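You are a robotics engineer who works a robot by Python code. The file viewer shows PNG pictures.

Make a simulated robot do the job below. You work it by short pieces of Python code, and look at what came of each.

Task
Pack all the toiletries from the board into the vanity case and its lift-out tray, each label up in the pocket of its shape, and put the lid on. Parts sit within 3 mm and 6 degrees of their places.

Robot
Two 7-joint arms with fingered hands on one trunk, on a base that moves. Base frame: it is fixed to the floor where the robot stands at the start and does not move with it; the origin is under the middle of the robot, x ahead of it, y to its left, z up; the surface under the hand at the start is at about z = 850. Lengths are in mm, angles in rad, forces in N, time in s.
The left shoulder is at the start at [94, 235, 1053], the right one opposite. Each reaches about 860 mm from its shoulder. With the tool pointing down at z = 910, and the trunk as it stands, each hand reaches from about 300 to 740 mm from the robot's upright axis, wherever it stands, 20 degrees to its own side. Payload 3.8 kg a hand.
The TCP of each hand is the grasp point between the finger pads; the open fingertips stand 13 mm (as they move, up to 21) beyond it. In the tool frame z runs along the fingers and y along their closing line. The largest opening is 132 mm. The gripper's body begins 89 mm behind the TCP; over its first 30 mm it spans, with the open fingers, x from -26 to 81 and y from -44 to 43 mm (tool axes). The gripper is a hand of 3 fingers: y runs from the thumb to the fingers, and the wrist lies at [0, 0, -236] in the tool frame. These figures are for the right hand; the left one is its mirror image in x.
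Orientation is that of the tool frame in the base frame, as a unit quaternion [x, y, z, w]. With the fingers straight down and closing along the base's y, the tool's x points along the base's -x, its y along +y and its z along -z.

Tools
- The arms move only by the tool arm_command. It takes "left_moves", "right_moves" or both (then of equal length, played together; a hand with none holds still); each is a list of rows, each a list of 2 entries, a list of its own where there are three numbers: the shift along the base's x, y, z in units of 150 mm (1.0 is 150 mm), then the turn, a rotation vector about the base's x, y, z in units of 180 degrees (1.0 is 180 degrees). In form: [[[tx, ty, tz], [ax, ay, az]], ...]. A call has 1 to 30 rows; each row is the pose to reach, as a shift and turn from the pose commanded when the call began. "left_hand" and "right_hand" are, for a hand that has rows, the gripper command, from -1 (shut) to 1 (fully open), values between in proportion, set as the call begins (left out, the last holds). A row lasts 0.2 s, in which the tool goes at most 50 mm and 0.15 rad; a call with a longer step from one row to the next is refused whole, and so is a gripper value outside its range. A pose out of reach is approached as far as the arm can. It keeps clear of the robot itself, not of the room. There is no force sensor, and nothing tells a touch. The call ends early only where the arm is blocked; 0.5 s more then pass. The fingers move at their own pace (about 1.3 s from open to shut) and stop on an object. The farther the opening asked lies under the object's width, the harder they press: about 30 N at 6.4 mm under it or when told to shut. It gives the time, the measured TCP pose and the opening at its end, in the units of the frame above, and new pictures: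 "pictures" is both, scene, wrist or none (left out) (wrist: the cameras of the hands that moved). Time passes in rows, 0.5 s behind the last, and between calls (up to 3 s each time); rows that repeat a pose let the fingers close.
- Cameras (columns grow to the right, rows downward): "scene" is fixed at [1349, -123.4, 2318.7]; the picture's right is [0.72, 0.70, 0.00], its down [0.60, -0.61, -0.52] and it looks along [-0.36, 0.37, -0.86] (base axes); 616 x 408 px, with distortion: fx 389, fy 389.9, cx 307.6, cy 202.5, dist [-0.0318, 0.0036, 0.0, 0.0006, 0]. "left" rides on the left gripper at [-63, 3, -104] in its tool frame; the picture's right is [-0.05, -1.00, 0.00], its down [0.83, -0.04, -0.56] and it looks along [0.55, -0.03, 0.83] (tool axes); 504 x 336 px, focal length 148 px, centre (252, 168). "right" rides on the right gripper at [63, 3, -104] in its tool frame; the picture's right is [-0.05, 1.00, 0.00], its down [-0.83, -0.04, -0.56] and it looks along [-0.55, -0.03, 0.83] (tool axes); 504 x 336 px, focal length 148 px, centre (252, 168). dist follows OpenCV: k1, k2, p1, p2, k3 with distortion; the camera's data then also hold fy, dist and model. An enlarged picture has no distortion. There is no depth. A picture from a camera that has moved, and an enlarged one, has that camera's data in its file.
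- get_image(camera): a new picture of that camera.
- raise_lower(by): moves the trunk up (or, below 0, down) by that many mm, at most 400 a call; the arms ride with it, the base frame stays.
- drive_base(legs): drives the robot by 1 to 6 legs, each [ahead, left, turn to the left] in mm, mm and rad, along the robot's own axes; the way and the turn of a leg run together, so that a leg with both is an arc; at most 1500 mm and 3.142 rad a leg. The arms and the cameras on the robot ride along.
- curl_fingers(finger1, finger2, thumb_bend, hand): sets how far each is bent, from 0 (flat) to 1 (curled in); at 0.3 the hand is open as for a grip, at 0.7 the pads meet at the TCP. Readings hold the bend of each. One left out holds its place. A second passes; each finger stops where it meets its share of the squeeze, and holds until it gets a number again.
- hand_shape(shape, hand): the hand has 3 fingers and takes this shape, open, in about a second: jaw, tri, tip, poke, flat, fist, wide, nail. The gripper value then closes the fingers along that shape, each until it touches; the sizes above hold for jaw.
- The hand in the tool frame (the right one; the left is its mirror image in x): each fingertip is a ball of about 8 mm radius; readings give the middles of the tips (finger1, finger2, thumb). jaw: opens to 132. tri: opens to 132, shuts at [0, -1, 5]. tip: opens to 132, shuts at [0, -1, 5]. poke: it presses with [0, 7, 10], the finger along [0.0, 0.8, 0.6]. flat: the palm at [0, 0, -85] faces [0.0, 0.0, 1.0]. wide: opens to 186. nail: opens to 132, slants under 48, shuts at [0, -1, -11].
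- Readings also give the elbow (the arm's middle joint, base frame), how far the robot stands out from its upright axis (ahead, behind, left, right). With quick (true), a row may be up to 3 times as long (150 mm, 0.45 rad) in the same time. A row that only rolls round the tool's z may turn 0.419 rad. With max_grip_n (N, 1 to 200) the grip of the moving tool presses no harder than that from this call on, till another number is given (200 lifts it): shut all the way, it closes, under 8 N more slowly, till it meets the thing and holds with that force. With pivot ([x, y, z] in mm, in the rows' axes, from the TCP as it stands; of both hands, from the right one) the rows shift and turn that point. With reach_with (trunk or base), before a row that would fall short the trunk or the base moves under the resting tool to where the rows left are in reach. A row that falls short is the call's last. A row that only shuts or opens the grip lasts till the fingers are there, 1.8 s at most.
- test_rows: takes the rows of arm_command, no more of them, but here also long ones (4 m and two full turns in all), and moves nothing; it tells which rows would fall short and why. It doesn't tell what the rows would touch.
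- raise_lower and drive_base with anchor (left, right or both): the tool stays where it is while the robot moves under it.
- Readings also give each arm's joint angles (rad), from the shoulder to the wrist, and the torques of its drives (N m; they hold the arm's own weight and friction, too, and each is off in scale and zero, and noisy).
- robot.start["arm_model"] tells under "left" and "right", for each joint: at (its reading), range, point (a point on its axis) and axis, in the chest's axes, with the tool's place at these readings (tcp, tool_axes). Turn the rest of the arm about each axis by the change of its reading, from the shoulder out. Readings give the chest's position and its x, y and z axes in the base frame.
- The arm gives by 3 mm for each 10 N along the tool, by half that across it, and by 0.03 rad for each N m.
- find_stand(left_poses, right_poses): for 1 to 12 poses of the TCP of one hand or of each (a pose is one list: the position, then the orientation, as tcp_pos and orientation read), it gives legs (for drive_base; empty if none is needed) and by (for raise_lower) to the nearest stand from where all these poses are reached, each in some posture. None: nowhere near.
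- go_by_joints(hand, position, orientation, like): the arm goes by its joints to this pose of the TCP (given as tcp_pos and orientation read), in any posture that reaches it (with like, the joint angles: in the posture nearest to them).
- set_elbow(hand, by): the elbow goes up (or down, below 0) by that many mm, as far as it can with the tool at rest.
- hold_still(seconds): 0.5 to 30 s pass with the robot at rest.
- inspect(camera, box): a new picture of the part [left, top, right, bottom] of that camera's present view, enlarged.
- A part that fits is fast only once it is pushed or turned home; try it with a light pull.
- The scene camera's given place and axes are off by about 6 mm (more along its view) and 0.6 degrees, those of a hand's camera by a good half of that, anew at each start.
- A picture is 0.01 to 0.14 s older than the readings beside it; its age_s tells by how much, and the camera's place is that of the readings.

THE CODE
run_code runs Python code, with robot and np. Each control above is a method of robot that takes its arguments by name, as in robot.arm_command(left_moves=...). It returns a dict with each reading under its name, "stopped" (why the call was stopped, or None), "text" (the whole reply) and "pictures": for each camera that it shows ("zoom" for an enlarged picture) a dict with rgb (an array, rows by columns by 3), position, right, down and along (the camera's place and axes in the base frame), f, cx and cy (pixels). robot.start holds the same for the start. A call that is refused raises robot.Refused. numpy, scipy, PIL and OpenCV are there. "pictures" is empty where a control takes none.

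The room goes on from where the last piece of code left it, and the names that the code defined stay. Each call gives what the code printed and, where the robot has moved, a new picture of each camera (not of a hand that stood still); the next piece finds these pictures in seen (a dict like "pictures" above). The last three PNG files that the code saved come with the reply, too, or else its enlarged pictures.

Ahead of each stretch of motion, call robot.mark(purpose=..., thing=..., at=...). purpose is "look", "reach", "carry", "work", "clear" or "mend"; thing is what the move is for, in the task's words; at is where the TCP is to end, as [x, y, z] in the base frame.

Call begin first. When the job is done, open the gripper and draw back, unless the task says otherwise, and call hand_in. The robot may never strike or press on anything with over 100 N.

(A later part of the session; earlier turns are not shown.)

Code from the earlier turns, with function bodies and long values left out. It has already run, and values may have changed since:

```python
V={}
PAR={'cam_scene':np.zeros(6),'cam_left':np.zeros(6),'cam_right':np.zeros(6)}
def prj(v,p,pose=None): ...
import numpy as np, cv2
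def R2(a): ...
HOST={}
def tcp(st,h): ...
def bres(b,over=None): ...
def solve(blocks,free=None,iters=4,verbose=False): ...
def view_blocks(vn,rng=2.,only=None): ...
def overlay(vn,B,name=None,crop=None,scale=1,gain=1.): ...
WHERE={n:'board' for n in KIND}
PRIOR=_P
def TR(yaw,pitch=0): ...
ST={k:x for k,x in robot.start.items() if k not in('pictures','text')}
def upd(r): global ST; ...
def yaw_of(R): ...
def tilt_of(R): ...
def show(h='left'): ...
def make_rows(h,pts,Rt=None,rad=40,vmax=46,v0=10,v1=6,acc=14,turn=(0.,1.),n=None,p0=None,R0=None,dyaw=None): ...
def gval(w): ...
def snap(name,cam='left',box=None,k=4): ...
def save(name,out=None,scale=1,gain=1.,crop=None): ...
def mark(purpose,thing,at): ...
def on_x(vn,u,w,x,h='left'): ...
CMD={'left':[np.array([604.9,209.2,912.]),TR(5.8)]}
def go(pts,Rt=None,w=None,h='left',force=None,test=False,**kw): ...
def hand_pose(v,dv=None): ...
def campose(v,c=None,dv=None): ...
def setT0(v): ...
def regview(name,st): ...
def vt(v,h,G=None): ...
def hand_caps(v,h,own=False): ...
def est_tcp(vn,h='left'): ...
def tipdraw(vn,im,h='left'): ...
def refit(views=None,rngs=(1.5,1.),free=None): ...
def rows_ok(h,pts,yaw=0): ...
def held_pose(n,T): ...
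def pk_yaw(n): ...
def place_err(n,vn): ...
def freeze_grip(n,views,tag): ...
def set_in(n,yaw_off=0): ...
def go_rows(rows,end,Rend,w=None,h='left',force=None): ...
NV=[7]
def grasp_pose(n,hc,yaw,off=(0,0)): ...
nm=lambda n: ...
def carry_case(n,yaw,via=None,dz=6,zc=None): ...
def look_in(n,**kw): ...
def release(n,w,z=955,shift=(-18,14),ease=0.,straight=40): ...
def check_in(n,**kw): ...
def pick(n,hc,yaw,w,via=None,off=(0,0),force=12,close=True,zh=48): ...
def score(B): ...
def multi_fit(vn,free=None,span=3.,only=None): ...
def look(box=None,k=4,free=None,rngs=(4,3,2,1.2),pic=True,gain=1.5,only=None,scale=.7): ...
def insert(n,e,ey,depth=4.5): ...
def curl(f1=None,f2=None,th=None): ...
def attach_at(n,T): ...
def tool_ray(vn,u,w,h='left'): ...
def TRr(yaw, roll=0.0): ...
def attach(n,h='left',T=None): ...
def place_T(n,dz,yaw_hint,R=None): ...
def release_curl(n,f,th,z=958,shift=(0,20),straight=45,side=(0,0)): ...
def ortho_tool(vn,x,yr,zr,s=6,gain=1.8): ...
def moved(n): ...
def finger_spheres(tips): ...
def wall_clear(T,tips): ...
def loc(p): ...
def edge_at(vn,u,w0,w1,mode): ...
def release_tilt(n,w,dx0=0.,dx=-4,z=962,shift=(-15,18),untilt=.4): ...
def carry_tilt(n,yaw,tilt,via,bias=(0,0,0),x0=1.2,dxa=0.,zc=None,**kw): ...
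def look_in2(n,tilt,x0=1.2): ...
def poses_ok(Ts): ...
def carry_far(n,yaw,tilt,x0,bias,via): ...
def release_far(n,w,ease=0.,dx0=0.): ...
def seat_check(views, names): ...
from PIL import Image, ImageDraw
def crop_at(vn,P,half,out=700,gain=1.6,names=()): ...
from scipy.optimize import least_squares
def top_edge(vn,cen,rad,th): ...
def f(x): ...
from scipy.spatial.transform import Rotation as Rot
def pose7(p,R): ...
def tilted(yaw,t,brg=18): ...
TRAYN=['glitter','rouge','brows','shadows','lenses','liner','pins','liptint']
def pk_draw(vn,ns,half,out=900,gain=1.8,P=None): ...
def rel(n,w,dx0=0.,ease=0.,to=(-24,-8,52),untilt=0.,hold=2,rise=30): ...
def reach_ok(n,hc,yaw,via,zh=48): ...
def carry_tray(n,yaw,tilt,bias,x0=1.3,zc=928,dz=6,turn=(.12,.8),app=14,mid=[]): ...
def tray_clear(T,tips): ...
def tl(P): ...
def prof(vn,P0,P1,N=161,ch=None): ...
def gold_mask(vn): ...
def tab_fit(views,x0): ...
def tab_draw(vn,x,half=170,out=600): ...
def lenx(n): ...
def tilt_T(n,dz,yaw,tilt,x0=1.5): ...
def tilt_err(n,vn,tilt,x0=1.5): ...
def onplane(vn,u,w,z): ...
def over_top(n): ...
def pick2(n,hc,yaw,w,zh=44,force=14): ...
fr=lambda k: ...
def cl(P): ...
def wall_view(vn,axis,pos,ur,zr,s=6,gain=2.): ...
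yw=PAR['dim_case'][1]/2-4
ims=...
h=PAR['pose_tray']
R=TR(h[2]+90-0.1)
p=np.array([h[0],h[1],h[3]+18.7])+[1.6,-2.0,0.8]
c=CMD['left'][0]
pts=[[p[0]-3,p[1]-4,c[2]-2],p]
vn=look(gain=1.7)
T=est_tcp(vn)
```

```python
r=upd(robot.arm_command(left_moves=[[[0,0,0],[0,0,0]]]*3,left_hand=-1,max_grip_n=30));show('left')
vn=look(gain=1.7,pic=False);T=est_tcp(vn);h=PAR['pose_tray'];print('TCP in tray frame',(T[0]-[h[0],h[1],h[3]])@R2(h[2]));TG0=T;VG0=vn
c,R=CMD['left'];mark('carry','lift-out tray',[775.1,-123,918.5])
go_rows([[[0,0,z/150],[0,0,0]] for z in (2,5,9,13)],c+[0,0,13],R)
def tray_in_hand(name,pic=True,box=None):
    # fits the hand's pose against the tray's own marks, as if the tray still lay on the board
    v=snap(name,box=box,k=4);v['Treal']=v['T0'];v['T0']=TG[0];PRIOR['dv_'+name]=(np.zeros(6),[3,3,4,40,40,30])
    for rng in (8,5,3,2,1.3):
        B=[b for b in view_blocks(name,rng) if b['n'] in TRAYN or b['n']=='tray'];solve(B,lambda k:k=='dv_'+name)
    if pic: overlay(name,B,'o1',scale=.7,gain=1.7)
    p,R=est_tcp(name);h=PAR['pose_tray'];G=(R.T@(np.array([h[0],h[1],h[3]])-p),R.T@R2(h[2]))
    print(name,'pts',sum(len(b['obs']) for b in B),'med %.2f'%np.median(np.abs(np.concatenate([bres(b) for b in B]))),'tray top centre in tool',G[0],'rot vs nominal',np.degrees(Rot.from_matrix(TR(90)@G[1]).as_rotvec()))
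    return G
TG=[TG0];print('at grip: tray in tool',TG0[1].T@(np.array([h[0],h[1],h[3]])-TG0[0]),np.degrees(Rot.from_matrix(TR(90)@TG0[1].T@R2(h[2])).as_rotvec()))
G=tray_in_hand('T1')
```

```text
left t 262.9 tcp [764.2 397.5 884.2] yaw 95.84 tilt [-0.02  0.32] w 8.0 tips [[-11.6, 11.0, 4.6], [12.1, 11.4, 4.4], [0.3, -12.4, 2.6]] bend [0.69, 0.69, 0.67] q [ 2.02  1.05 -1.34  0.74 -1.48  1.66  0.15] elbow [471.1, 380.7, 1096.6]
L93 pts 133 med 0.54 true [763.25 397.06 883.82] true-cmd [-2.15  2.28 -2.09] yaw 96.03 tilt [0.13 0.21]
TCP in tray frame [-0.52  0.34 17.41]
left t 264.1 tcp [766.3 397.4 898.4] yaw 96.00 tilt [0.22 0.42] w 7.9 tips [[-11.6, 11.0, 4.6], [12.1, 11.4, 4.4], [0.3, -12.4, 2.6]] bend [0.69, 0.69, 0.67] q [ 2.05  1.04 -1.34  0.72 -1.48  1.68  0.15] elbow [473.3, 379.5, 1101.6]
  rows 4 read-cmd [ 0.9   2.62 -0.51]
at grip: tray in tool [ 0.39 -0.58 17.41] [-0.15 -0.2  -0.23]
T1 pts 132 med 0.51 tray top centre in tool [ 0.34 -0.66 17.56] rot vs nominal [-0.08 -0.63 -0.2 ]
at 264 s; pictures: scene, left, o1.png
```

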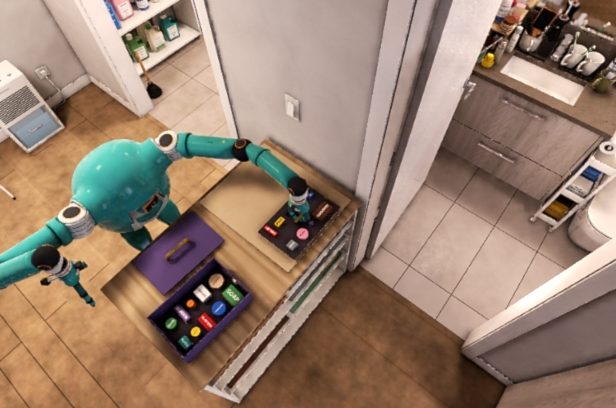

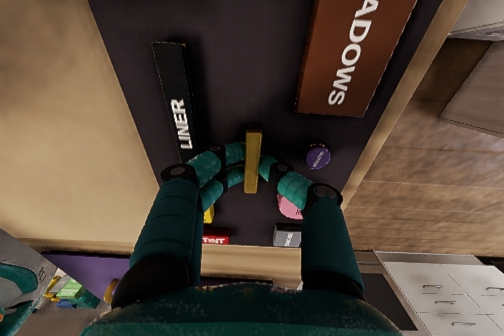

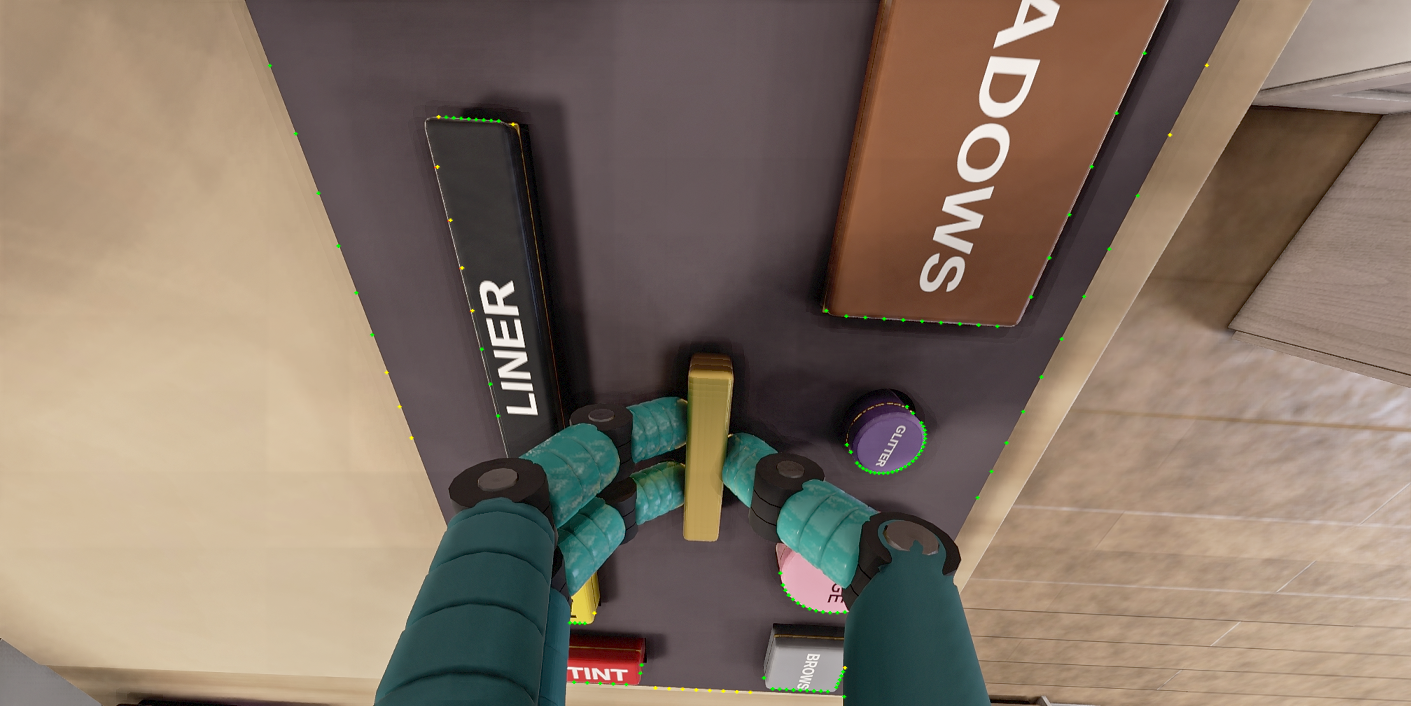

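```python
c,R=CMD['left'];R1=TR(94.5)
pts=[c+[-3,-14,62],[762,320,977],[763,235,977]];kw=dict(rad=[35,40],vmax=32,acc=8,v0=8,v1=6,turn=(.3,1))
rows=make_rows('left',pts,R1,p0=c,R0=R,**kw);t=robot.test_rows(left_moves=rows)['text'].split('\n')[0];print(t);assert 'every row' in t
go(pts,R1,**kw)
G=tray_in_hand('T2')
```

```text
every row is in reach
left t 266.4 tcp [763.6 237.5 975.6] yaw 94.94 tilt [0.06 0.41] w 8.0 tips [[-11.6, 11.0, 4.6], [12.1, 11.4, 4.4], [0.3, -12.4, 2.6]] bend [0.69, 0.69, 0.67] q [ 2.21  0.9  -1.3   0.91 -1.45  1.81  0.52] elbow [490.4, 331.6, 1140.6]
  rows 10 read-cmd [ 0.6  2.5 -1.4]
T2 pts 132 med 0.48 tray top centre in tool [ 0.36 -0.67 17.61] rot vs nominal [ 0.04 -0.81  0.06]
at 266 s; pictures: scene, left, o1.png
```

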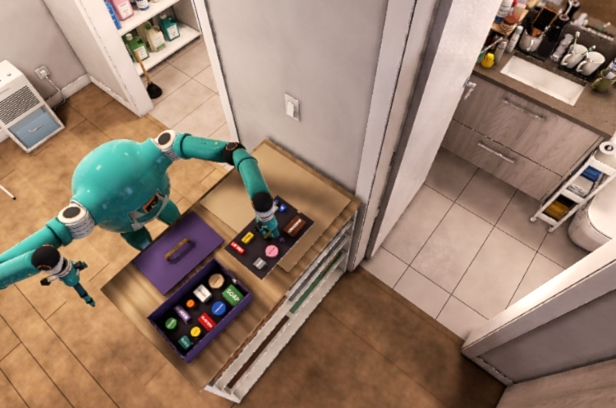

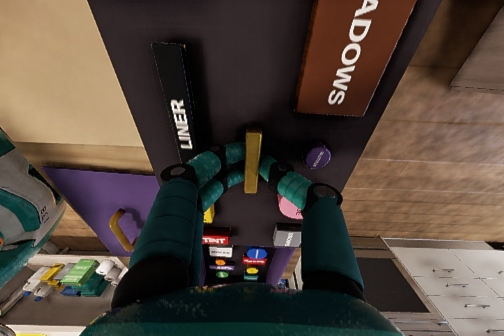

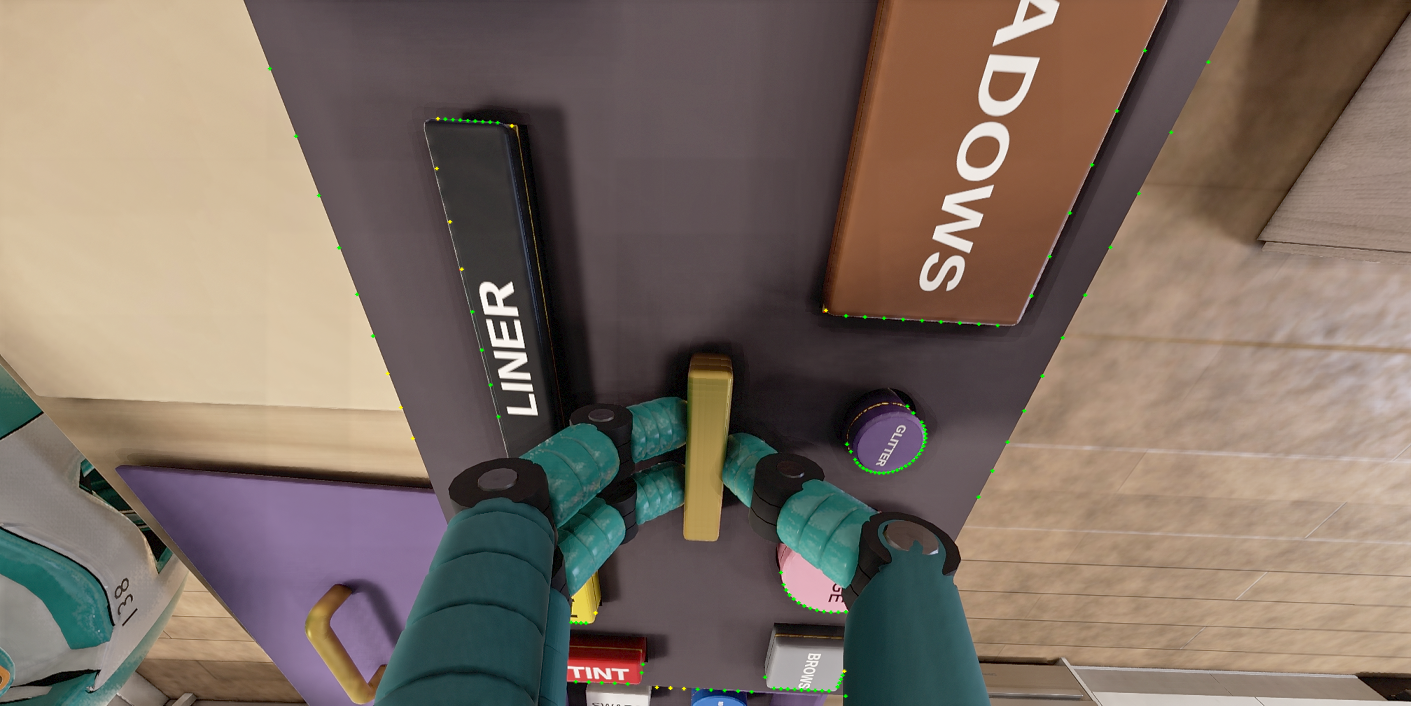

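```python
b0=np.array(ST['robot x, y, heading']);c,R=CMD['left']
r=upd(robot.drive_base(legs=[[-3,-170,0]]));b1=np.array(ST['robot x, y, heading']);print(r['stopped'],b0,b1,ST['chest position']);show('left')
D=R2(np.degrees(b1[2]-b0[2]));c1=D@(c-[b0[0],b0[1],0])+[b1[0],b1[1],0];CMD['left']=[c1,D@R];print('cmd',c1,yaw_of(D@R),'read-cmd',tcp(ST,'left')[0]-c1)
G=tray_in_hand('T3')
sv=snap('S95','scene',[135,215,295,375],6);save('S95','a2',scale=1,gain=1.5)
```

```text
None [132.6  -42.5    0.09] [ 142.6 -207.4    0.1] [189.4, -204.2, 1049.2]
left t 268.6 tcp [775.3  69.4 976.2] yaw 94.94 tilt [0.06 0.41] w 8.0 tips [[-11.6, 11.0, 4.6], [12.1, 11.4, 4.4], [0.3, -12.4, 2.6]] bend [0.69, 0.69, 0.67] q [ 2.21  0.9  -1.3   0.91 -1.45  1.81  0.51] elbow [503.9, 160.2, 1138.3]
cmd [770.48  75.76 977.  ] 95.01566201561775 read-cmd [ 4.82 -6.36 -0.8 ]
T3 pts 133 med 0.51 tray top centre in tool [ 0.39 -0.7  17.62] rot vs nominal [ 0.04 -0.77 -0.06]
at 269 s; pictures: scene, right, left, o1.png, a2.png
```

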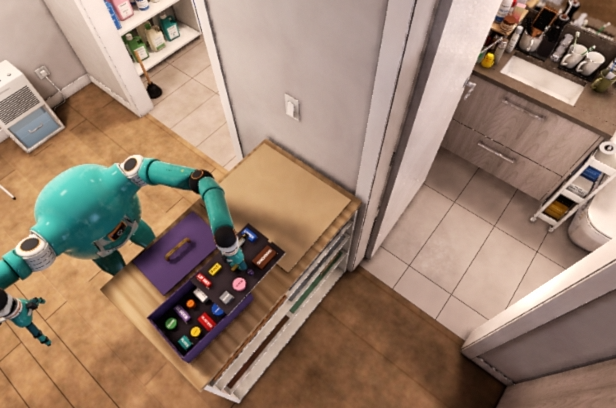

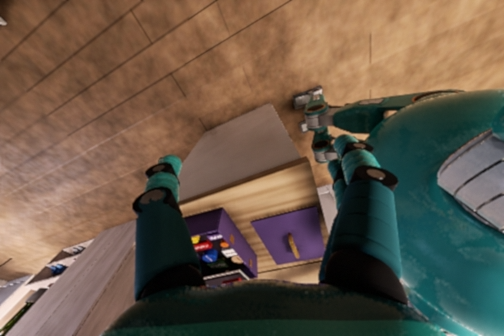

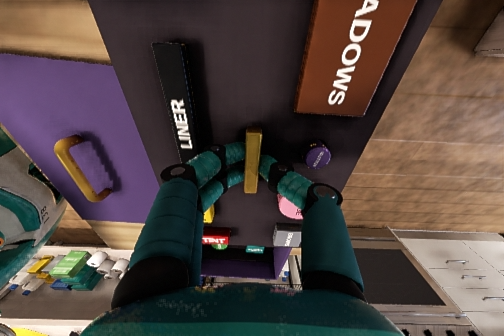

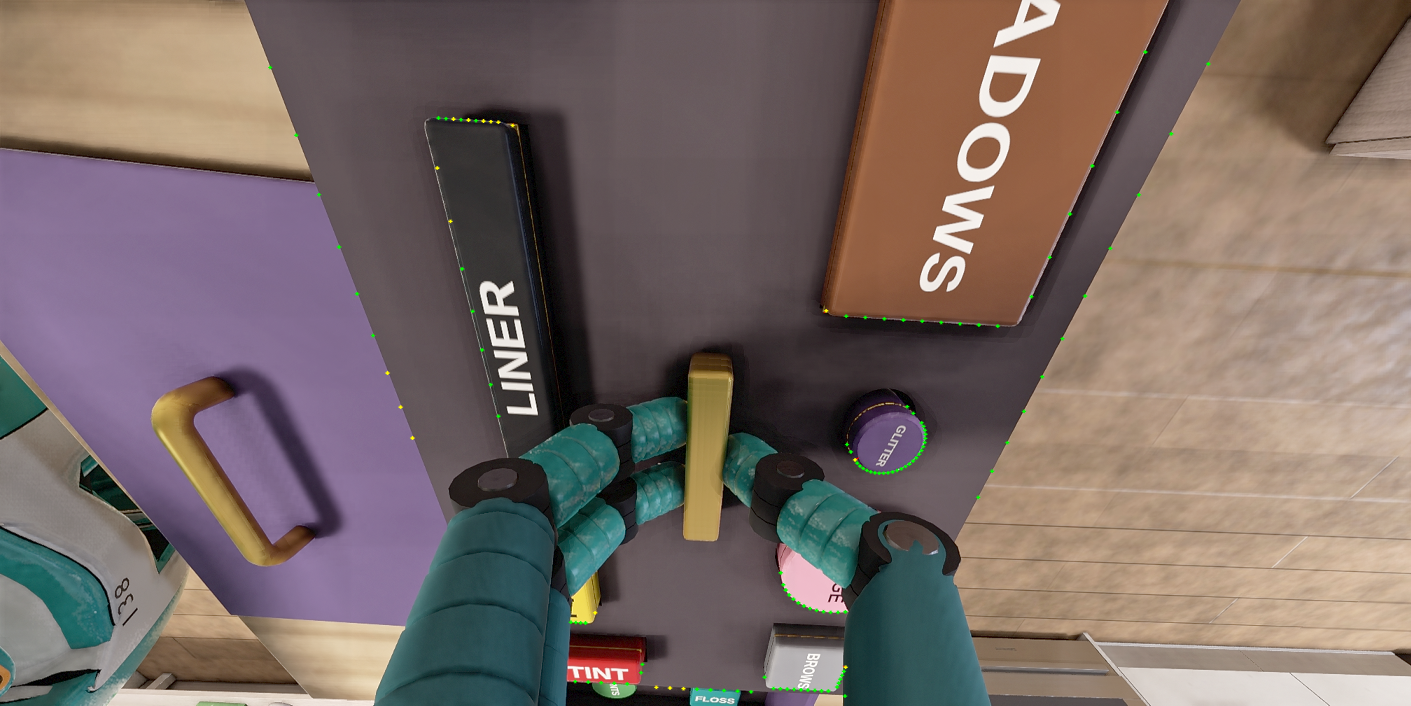

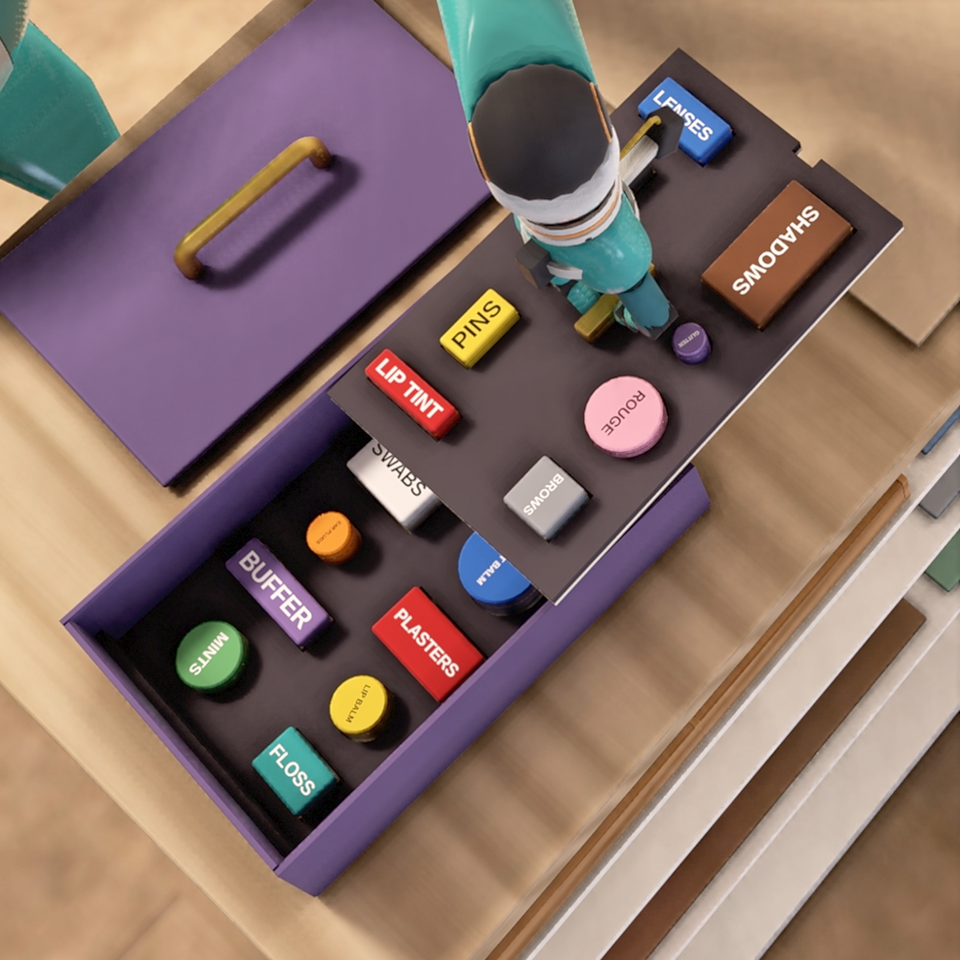

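```python
CMD['left']=[np.array([774.7,66.9,977.]),TR(94.5)]
import copy
def tray_scene(name,T,G,sz=.8,st=.25,pic=None):
    # T hand pose, G tray in tool -> first guess; fits the tray's pose in the scene picture
    v=V[name];h=PAR['pose_tray'];p_old=np.array([h[0],h[1],h[3]]);R_old=R2(h[2]);campose(v)
    u={k:x for k,x in v.items() if k not in('B',)};u['name']=name+'v';u['st']=V[VG0]['st'];u['cmd']=V[VG0]['cmd'];u['where']=dict(V[VG0]['where']);V[name+'v']=u
    p0=T[0]+T[1]@G[0];R0=T[1]@G[1]
    def pose(x): return p0+x[:3],Rot.from_rotvec(np.radians(x[3:])).as_matrix()@R0
    def setv(x):
        p,R=pose(x);D=R_old@R.T;u['position']=p_old+D@(v['position']-p);u['_R']=D@v['_R']
    x=np.zeros(6)
    for rng in (7,4,2.5,1.5):
        setv(x);B=[b for b in view_blocks(name+'v',rng) if b['n'] in TRAYN or b['n']=='tray']
        def f(x):
            setv(x);return np.concatenate([bres(b)*2 for b in B]+[x/[5,5,sz*.05,st*.3,st*.3,2]])
        x=least_squares(f,x,loss='soft_l1').x
    setv(x);r=np.concatenate([bres(b) for b in B])
    if pic: overlay(name+'v',B,pic,scale=1,gain=1.6)
    del V[name+'v'];p,R=pose(x);print('  scene tray pts',len(r),'med %.2f'%np.median(np.abs(r)),'shift',x);return p,R
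def case_scene(name):
    old=PAR['pose_case'].copy();pr=PRIOR['pose_case'];PRIOR['pose_case']=(old.copy(),[3,3,1,.01])
    for rng in (3,1.5):
        B=[b for b in view_blocks(name,rng) if b['n']=='case' or (HOST.get(b['n'])=='case' and name=='S92')];solve(B,lambda k:k=='pose_case')
    out=PAR['pose_case'].copy();print('  scene case',out,'vs map',out-old,[(b['n'],len(b['obs']),np.round(np.median(np.abs(bres(b))),2)) for b in B]);PAR['pose_case']=old;PRIOR['pose_case']=pr;return out,B
CS,Bc=case_scene('S92');overlay('S92',Bc,'a2',scale=1,gain=1.6)
# check of the method: tray on the board in S91
T91=(TG0[0],TG0[1]);G0=(TG0[1].T@(np.array([h[0],h[1],h[3]])-TG0[0]),TG0[1].T@R2(h[2]))
tray_scene('S91',T91,G0)
def hand_by_lid(name):
    v=V[name];u=dict(v);u['name']=name+'w';u['T0']=((v['Treal'][0]+CMD['left'][0])/2,v['Treal'][1]);V[name+'w']=u
    PAR['dv_'+u['name']]=np.zeros(6);PRIOR['dv_'+u['name']]=(np.zeros(6),[2.5,2.5,1.2,2,2,3])
    for rng in (8,5,3,1.5):
        B=[b for b in view_blocks(u['name'],rng) if b['n']=='lid'];solve(B,lambda k:k=='dv_'+u['name'])
    T=est_tcp(u['name']);print('  hand by lid',T[0],'true-cmd',T[0]-CMD['left'][0],'yaw %.2f'%yaw_of(T[1]),[(len(b['obs']),np.round(np.median(np.abs(bres(b))),2)) for b in B]);return T,B
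T,Bl=hand_by_lid('T3');overlay('T3w',Bl,'o1',scale=.6,gain=1.6)
p,R=tray_scene('S95',T,G,pic='a1');print(p,np.degrees(np.arctan2(R[1,0],R[0,0])),np.degrees(R[:2,2]))
```

```text
scene case [ 774.78 -122.88    2.14  861.82] vs map [-0.3   0.12  0.04  0.  ] [('buffer', 22, np.float64(0.36)), ('soap', 20, np.float64(0.2)), ('plasters', 29, np.float64(0.5)), ('powder', 28, np.float64(0.21)), ('swabs', 22, np.float64(0.14)), ('nightbalm', 29, np.float64(0.1)), ('lipbalm', 29, np.float64(0.28)), ('earplugs', 29, np.float64(0.29)), ('floss', 22, np.float64(0.08)), ('mints', 29, np.float64(0.42)), ('case', 72, np.float64(0.24))]
Traceback (most recent call last):
  File "code156", line 29, in <module>
    tray_scene('S91',T91,G0)
    ~~~~~~~~~~^^^^^^^^^^^^^^
  File "code156", line 14, in tray_scene
    setv(x);B=[b for b in view_blocks(name+'v',rng) if b['n'] in TRAYN or b['n']=='tray']
                          ~~~~~~~~~~~^^^^^^^^^^^^^^
KeyError: 'dv_S91v'
at 269 s; pictures: a2.png
```

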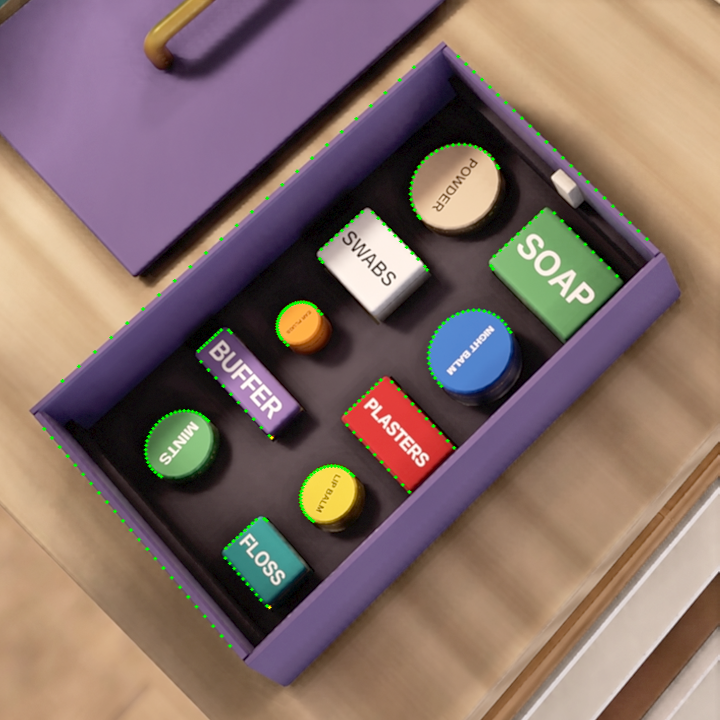

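```python
V.pop('S91v',None)
_ts=tray_scene
def tray_scene2(name,T,G,**kw):
    PAR['dv_'+name+'v']=np.zeros(6);PRIOR['dv_'+name+'v']=(np.zeros(6),1e-3);return _ts(name,T,G,**kw)
tray_scene2('S91',T91,G0)
def hand_by_lid(name):
    v=V[name];u=dict(v);u['name']=name+'w';u['T0']=((v['Treal'][0]+CMD['left'][0])/2,v['Treal'][1]);V[name+'w']=u
    PAR['dv_'+u['name']]=np.zeros(6);PRIOR['dv_'+u['name']]=(np.zeros(6),[2.5,2.5,1.2,2,2,3])
    for rng in (8,5,3,1.5):
        B=[b for b in view_blocks(u['name'],rng) if b['n']=='lid'];solve(B,lambda k:k=='dv_'+u['name'])
    T=est_tcp(u['name']);print('  hand by lid',T[0],'true-cmd',T[0]-CMD['left'][0],'yaw %.2f'%yaw_of(T[1]),[(len(b['obs']),np.round(np.median(np.abs(bres(b))),2)) for b in B]);return T,B
T,Bl=hand_by_lid('T3');overlay('T3w',Bl,'o1',scale=.6,gain=1.6)
p,R=tray_scene2('S95',T,G,pic='a1');print(p,np.degrees(np.arctan2(R[1,0],R[0,0])),np.degrees(R[:2,2]))
```

```text
scene tray pts 146 med 0.16 shift [-0.35  0.39 -0.    0.08  0.02 -0.13]
  hand by lid [775.29  68.45 975.95] true-cmd [ 0.59  1.55 -1.05] yaw 94.99 [(17, np.float64(0.2))]
  scene tray pts 168 med 0.35 shift [-1.85  1.58 -0.02 -0.11 -0.08  0.08]
[774.07  69.75 958.31] 5.013500928196535 [-0.5  -0.16]
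at 269 s; pictures: o1.png, a1.png
```

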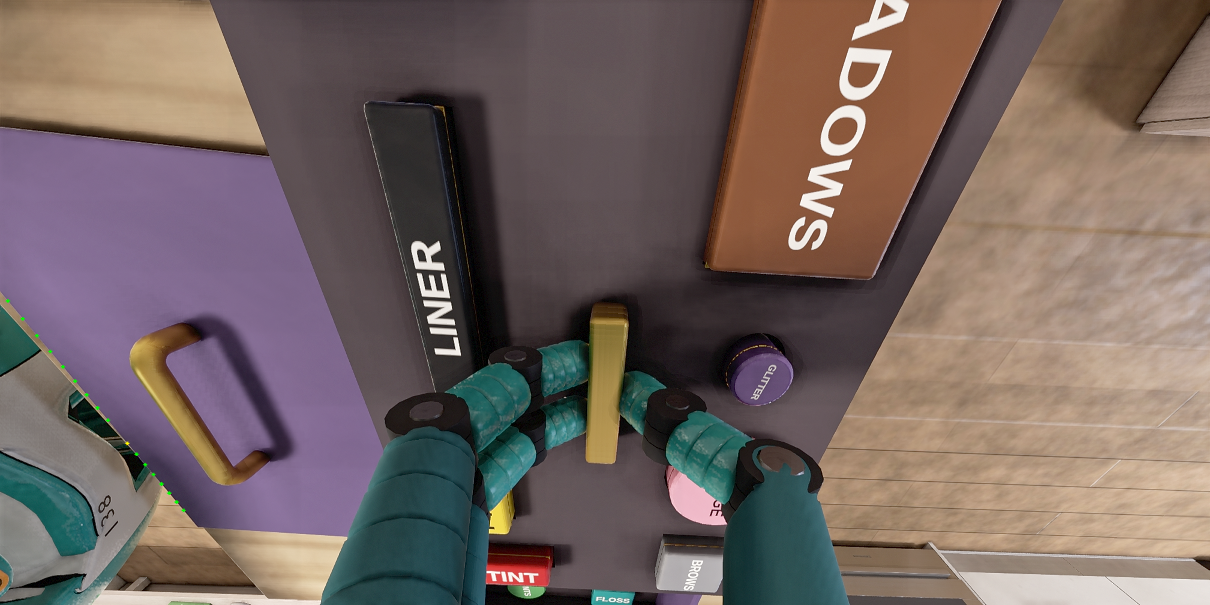

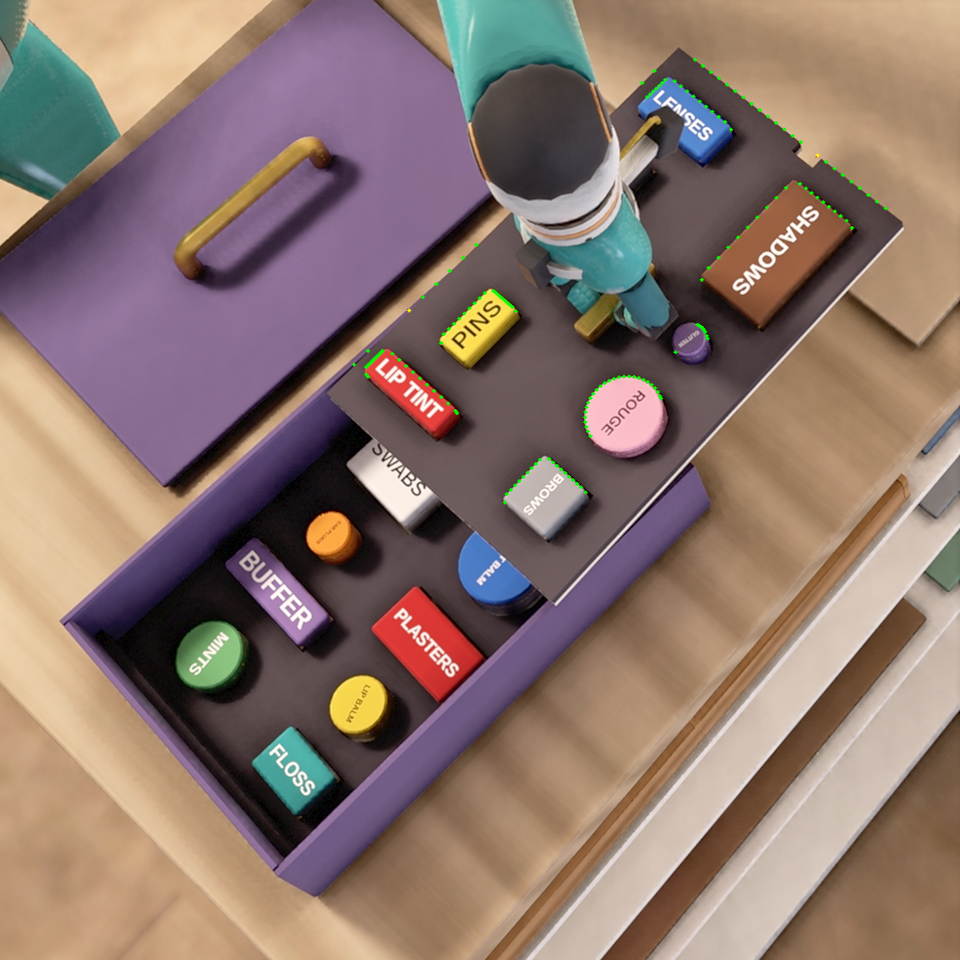

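```python
PC=PAR['pose_case'].copy();TH=11.5
pe=p+[0.3,-0.25,0];Re=R
def move_to(pe,Re,pt,Rt):
    c,Rc=CMD['left'];D=Rt@Re.T;off=(T[0]-pe+np.array([0,0,0]))
    return c+(pt-pe)+(D@off-off),D@Rc
pt=np.array([PC[0],PC[1],926.3+6+TH]);off=-(T[1]@G[0]);D=R2(PC[2])@Re.T;c,Rc=CMD['left']
c1=c+(pt-pe)+(D@off-off)+[0,-0.7,0];R1=D@Rc;print(c1,yaw_of(R1),tilt_of(R1))
pts=[[c1[0],c1[1]+14,c[2]],c1];kw=dict(rad=12,vmax=32,acc=8,v0=8,v1=4,turn=(0,.8))
rows=make_rows('left',pts,R1,p0=c,R0=Rc,**kw);t=robot.test_rows(left_moves=rows)['text'].split('\n')[0];print(t);assert 'every row' in t
mark('carry','lift-out tray',c1-[0,0,44]);go(pts,R1,**kw)
def tray_state(k,pic=True):
    global G,T
    G=tray_in_hand('T%d'%k,pic=False);v=V['T%d'%k];T=((v['Treal'][0]+CMD['left'][0])/2+[-1.2,1.3,-.4],v['Treal'][1])
    snap('ST%d'%k,'scene',[138,248,262,372],6)
    p,R=tray_scene2('ST%d'%k,T,G,pic='a1' if pic else None)
    e=(p-[CS[0],CS[1],0])@R2(CS[2]);ey=np.degrees(np.arctan2(R[1,0],R[0,0]))-CS[2]
    print('  tray - case (case axes)',e[:2],'underside over rim %.1f'%(p[2]-TH-926.3),'yaw %.2f'%ey,'tilt',np.degrees(R[:2,2]));return p,R,e,ey
p,R,e,ey=tray_state(4)
```

```text
[ 775.58 -126.23  962.49] 91.5859673421572 [-0.14  0.51]
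every row is in reach
left t 271.5 tcp [ 777.2 -124.3  962.3] yaw 92.10 tilt [0.31 0.65] w 8.0 tips [[-11.6, 11.0, 4.6], [12.1, 11.4, 4.4], [0.3, -12.4, 2.6]] bend [0.69, 0.69, 0.67] q [ 2.29  0.49 -1.3   0.72 -1.45  1.78  0.69] elbow [529.0, 26.2, 1134.8]
  rows 10 read-cmd [ 1.62  1.93 -0.19]
T4 pts 132 med 0.54 tray top centre in tool [ 0.36 -0.73 17.65] rot vs nominal [ 0.02 -0.93 -0.01]
  scene tray pts 198 med 0.18 shift [-0.37  1.85 -0.01  0.16 -0.3   0.06]
  tray - case (case axes) [0.03 0.44] underside over rim 6.3 yaw 0.08 tilt [-0.56 -0.56]
at 272 s; pictures: scene, left, a1.png
```

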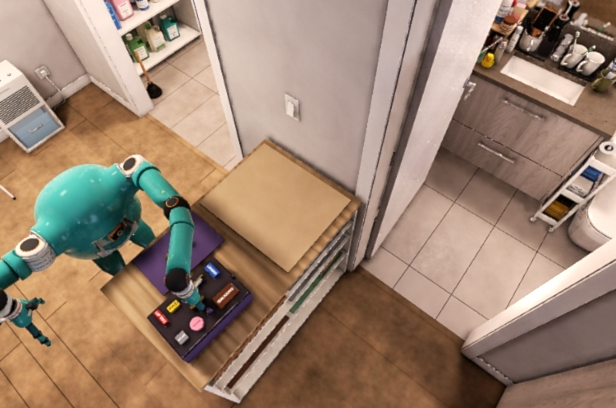

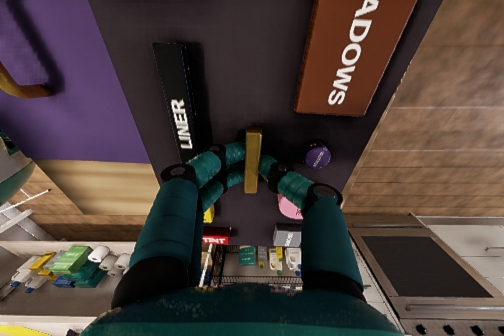

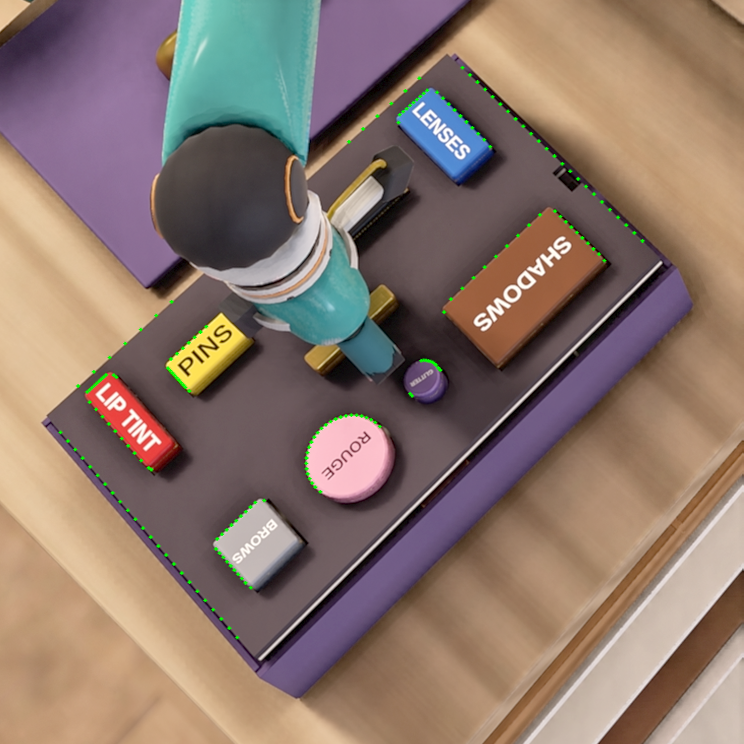

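```python
c,Rc=CMD['left'];d=np.array([-0.2,-0.35,0]);rv=np.radians([-0.25,0.3,-0.05]);R1=Rot.from_rotvec(rv).as_matrix()@Rc
go_rows([[list((d+[0,0,z])/150),list(rv/np.pi)] for z in (-2,-4.5,-7,-10,-13.5)],c+d+[0,0,-13.5],R1)
p,R,e,ey=tray_state(5)
```

```text
left t 273.0 tcp [ 775.2 -123.7  949.4] yaw 92.11 tilt [-0.02  1.13] w 8.0 tips [[-11.6, 11.0, 4.6], [12.1, 11.4, 4.4], [0.3, -12.4, 2.6]] bend [0.69, 0.69, 0.67] q [ 2.26  0.5  -1.3   0.74 -1.45  1.77  0.7 ] elbow [531.8, 34.1, 1128.6]
  rows 5 read-cmd [-0.18  2.88  0.41]
T5 pts 130 med 0.47 tray top centre in tool [ 0.42 -0.75 17.62] rot vs nominal [ 0.14 -0.91 -0.12]
  scene tray pts 184 med 0.18 shift [-0.6   2.19 -0.01  0.   -0.11  0.07]
  tray - case (case axes) [-0.72  0.94] underside over rim -6.8 yaw -0.06 tilt [ 0.06 -0.21]
at 273 s; pictures: scene, left, a1.png
```

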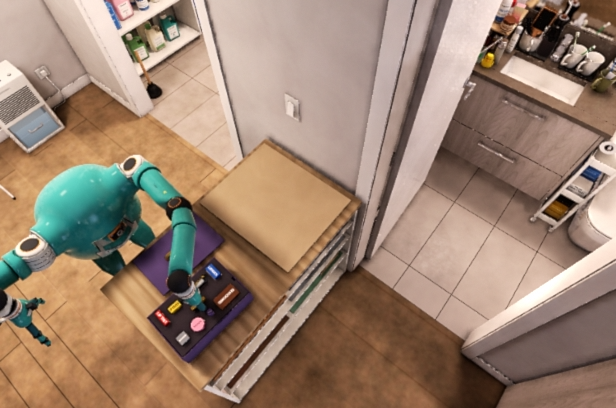

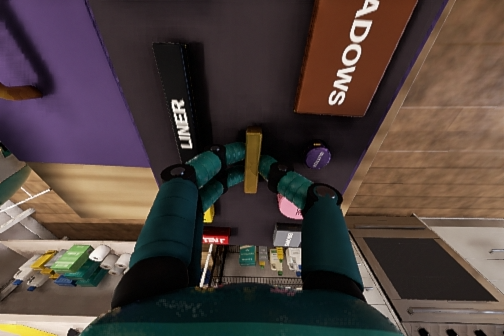

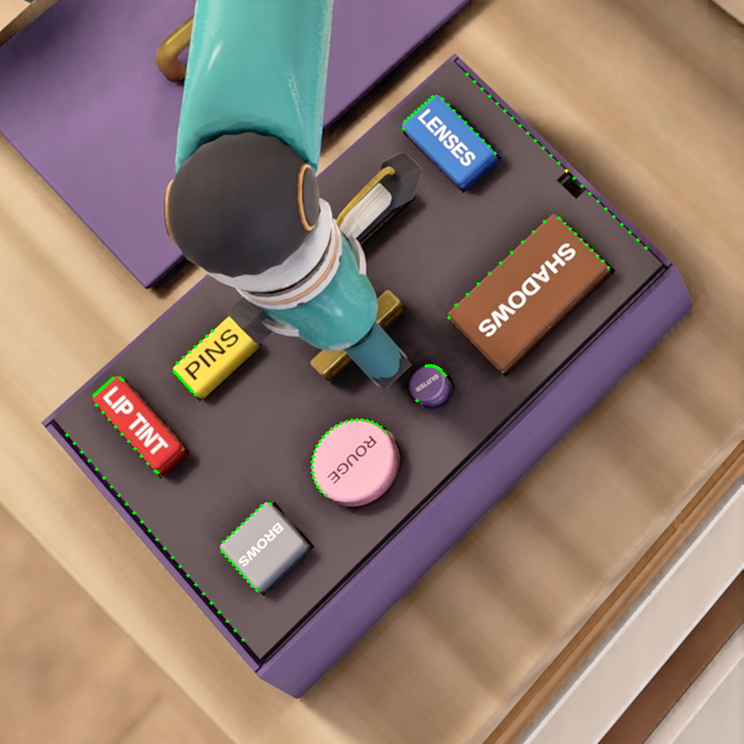

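```python
c,Rc=CMD['left'];d=np.array([0.6,-0.8,0])
go_rows([[list((d+[0,0,z])/150),[0,0,0]] for z in (-1,-3.5,-7.5,-13,-19,-25,-29,-31,-32.2)],c+d+[0,0,-32.2],Rc)
p,R,e,ey=tray_state(6);print('underside z',p[2]-TH)
overlay('T6',[],'o1',scale=.6,gain=1.7)
```

```text
left t 275.0 tcp [ 776.6 -124.8  919. ] yaw 92.11 tilt [-0.18  0.97] w 8.0 tips [[-11.6, 11.0, 4.6], [12.1, 11.4, 4.4], [0.3, -12.4, 2.6]] bend [0.69, 0.69, 0.67] q [ 2.21  0.51 -1.31  0.8  -1.46  1.72  0.73] elbow [533.4, 39.5, 1112.1]
  rows 9 read-cmd [0.62 2.58 2.21]
T6 pts 128 med 0.42 tray top centre in tool [ 0.33 -0.73 17.31] rot vs nominal [-0.04 -0.73 -0.01]
  scene tray pts 152 med 0.19 shift [-1.11  2.31  0.01  0.07  0.09  0.11]
  tray - case (case axes) [-0.47  0.28] underside over rim -37.8 yaw 0.12 tilt [0.32 0.04]
underside z 888.5211784599435
at 275 s; pictures: scene, left, a1.png, o1.png
```

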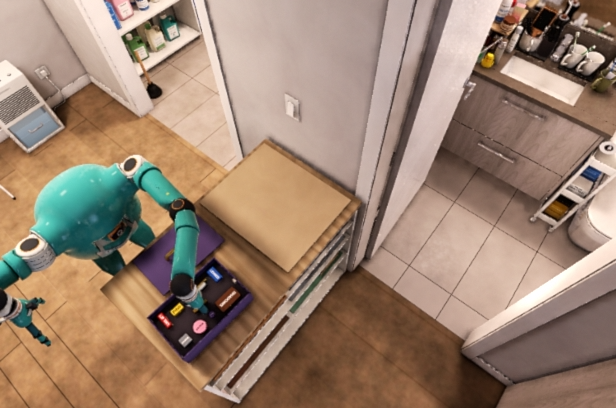

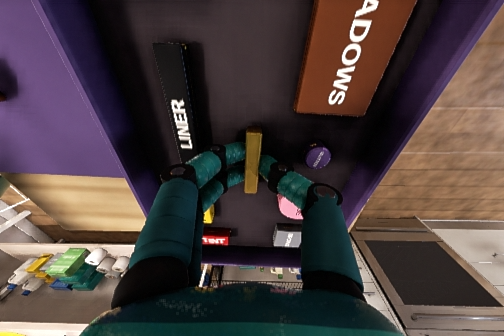

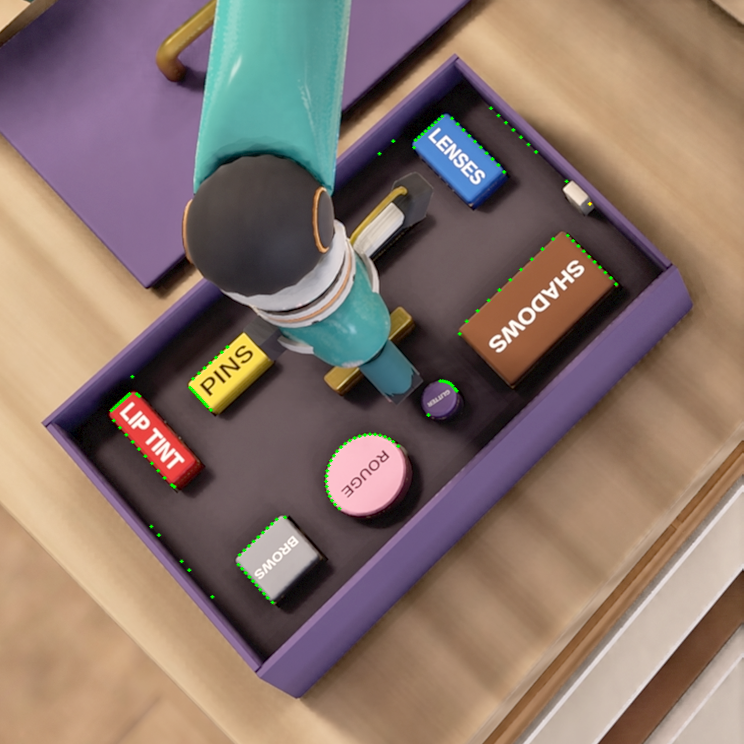

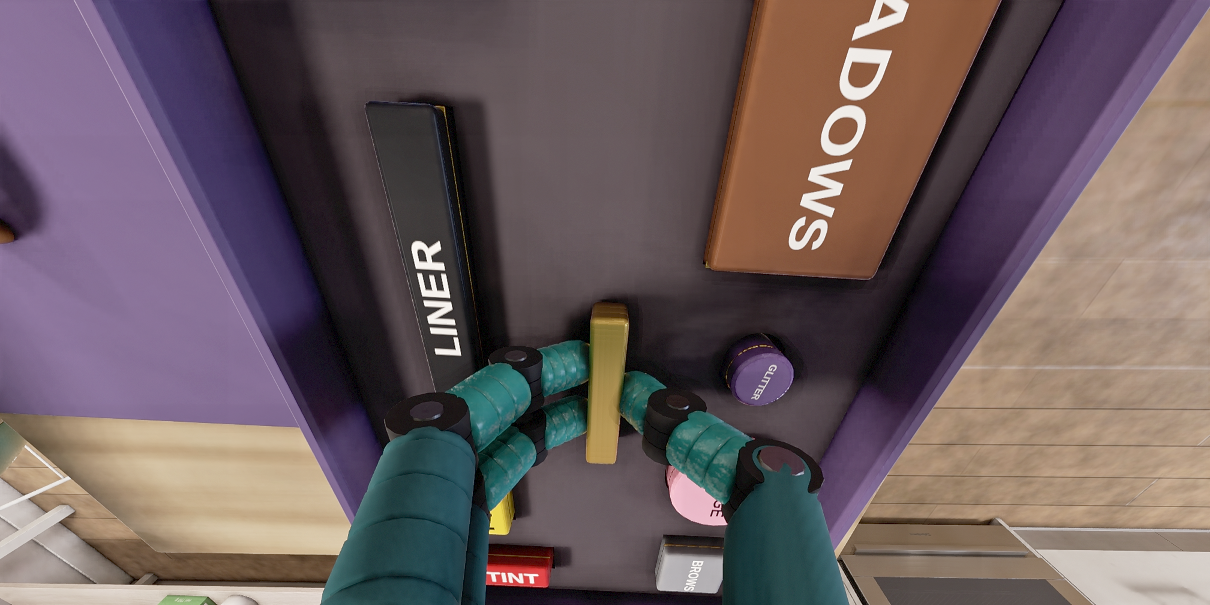

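```python
c,Rc=CMD['left'];up=np.array([742.,-112,984]);mark('clear','lift-out tray',up);R1=TR(92.)
rr=make_rows('left',[c+[0,0,52],up],R1,p0=c+[0,0,1.5],R0=Rc,rad=18,v0=6,v1=16,turn=(.4,1))
rows=[[[0,0,1.5/150],[0,0,0]]]*2+[[[r[0][0],r[0][1],r[0][2]+1.5/150],r[1]] for r in rr]
go_rows(rows,up,R1,w=40)
# the tray's new place; older views keep the old one
PAR['pose_tray_board']=PAR['pose_tray'].copy();PRIOR['pose_tray_board']=PRIOR['pose_tray']
for k in V: V[k].setdefault('alias',{})['pose_tray']='pose_tray_board'
PAR['pose_tray']=np.array([774.6,-122.8,2.2,899.6]);PRIOR['pose_tray']=(PAR['pose_tray'].copy(),[1.5,1.5,.5,1.5])
CASEN=[n_ for n_ in WHERE if n_ not in TRAYN]
NV[0]=96;vn='L96';v=snap(vn,k=4);v['T0']=((v['T0'][0]+CMD['left'][0])/2,v['T0'][1]);PRIOR['dv_'+vn]=(np.zeros(6),[2,2,1.2,3,3,3])
sv=snap('S96','scene',[125,205,275,375],6)
for rng in (5,3,2,1.3):
    B=[b for k in ('L96','S96') for b in view_blocks(k,rng) if b['n'] not in CASEN and b['n']!='tray'];solve(B,lambda k:k in('dv_L96','pose_tray'))
print(PAR['pose_tray'],est_tcp(vn)[0]-CMD['left'][0],[(b['vn'],b['n'],len(b['obs']),np.round(np.median(np.abs(bres(b))),2)) for b in B])
overlay('L96',[b for b in B if b['vn']=='L96'],'o1',scale=.7,gain=1.6);overlay('S96',[b for b in B if b['vn']=='S96'],'a1',scale=1,gain=1.5)
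seat_check(['L96','S96'],TRAYN)
```

```text
left t 276.7 tcp [ 741.  -109.9  983.5] yaw 92.59 tilt [0.23 0.41] w 40.3 tips [[-12.6, 28.6, 5.1], [12.2, 27.4, 4.8], [-0.5, -29.0, 3.2]] bend [0.58, 0.58, 0.57] q [ 2.28  0.65 -1.26  1.03 -1.41  1.81  0.86] elbow [523.5, 78.8, 1144.2]
  rows 6 read-cmd [-1.   2.1 -0.5]
[ 775.22 -122.69    2.27  901.8 ] [-3.    3.98 -0.42] [('L96', 'shadows', 29, np.float64(0.3)), ('L96', 'liner', 18, np.float64(0.62)), ('L96', 'lenses', 19, np.float64(0.54)), ('L96', 'liptint', 31, np.float64(0.23)), ('L96', 'rouge', 3, np.float64(0.35)), ('L96', 'pins', 15, np.float64(0.31)), ('L96', 'brows', 18, np.float64(0.4)), ('L96', 'glitter', 29, np.float64(0.34)), ('L96', 'case', 52, np.float64(0.22)), ('L96', 'lid', 22, np.float64(0.17)), ('S96', 'shadows', 20, np.float64(0.25)), ('S96', 'liner', 17, np.float64(0.39)), ('S96', 'lenses', 20, np.float64(0.38)), ('S96', 'liptint', 22, np.float64(0.41)), ('S96', 'rouge', 26, np.float64(0.09)), ('S96', 'pins', 20, np.float64(0.19)), ('S96', 'brows', 20, np.float64(0.4)), ('S96', 'glitter', 28, np.float64(0.11)), ('S96', 'case', 59, np.float64(0.13)), ('S96', 'lid', 54, np.float64(0.38))]
glitter    pts  57 offset [-1.76  0.12] dz 0.00 tilt [2.61 2.57] res 0.14
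rouge      pts  29 offset [ 0.17 -0.75] dz 0.27 tilt [-0.05  0.77] res 0.02
brows      pts  38 offset [-0.96 -0.63] dz 0.16 tilt [ 0.27 -0.22] res 0.09
shadows    pts  49 offset [-1.16 -1.09] dz -0.03 tilt [-0.09 -0.94] res 0.14
lenses     pts  39 offset [-1.18 -0.08] dz 0.02 tilt [-0.42  2.87] res 0.11
liner      pts  34 offset [0.42 0.08] dz -1.15 tilt [-0.95 -0.29] res 0.24
pins       pts  35 offset [-0.19 -0.04] dz 0.31 tilt [0.55 0.07] res 0.09
liptint    pts  53 offset [-0.8   1.09] dz 0.70 tilt [2.58 0.49] res 0.11
at 277 s; pictures: scene, left, o1.png, a1.png
```

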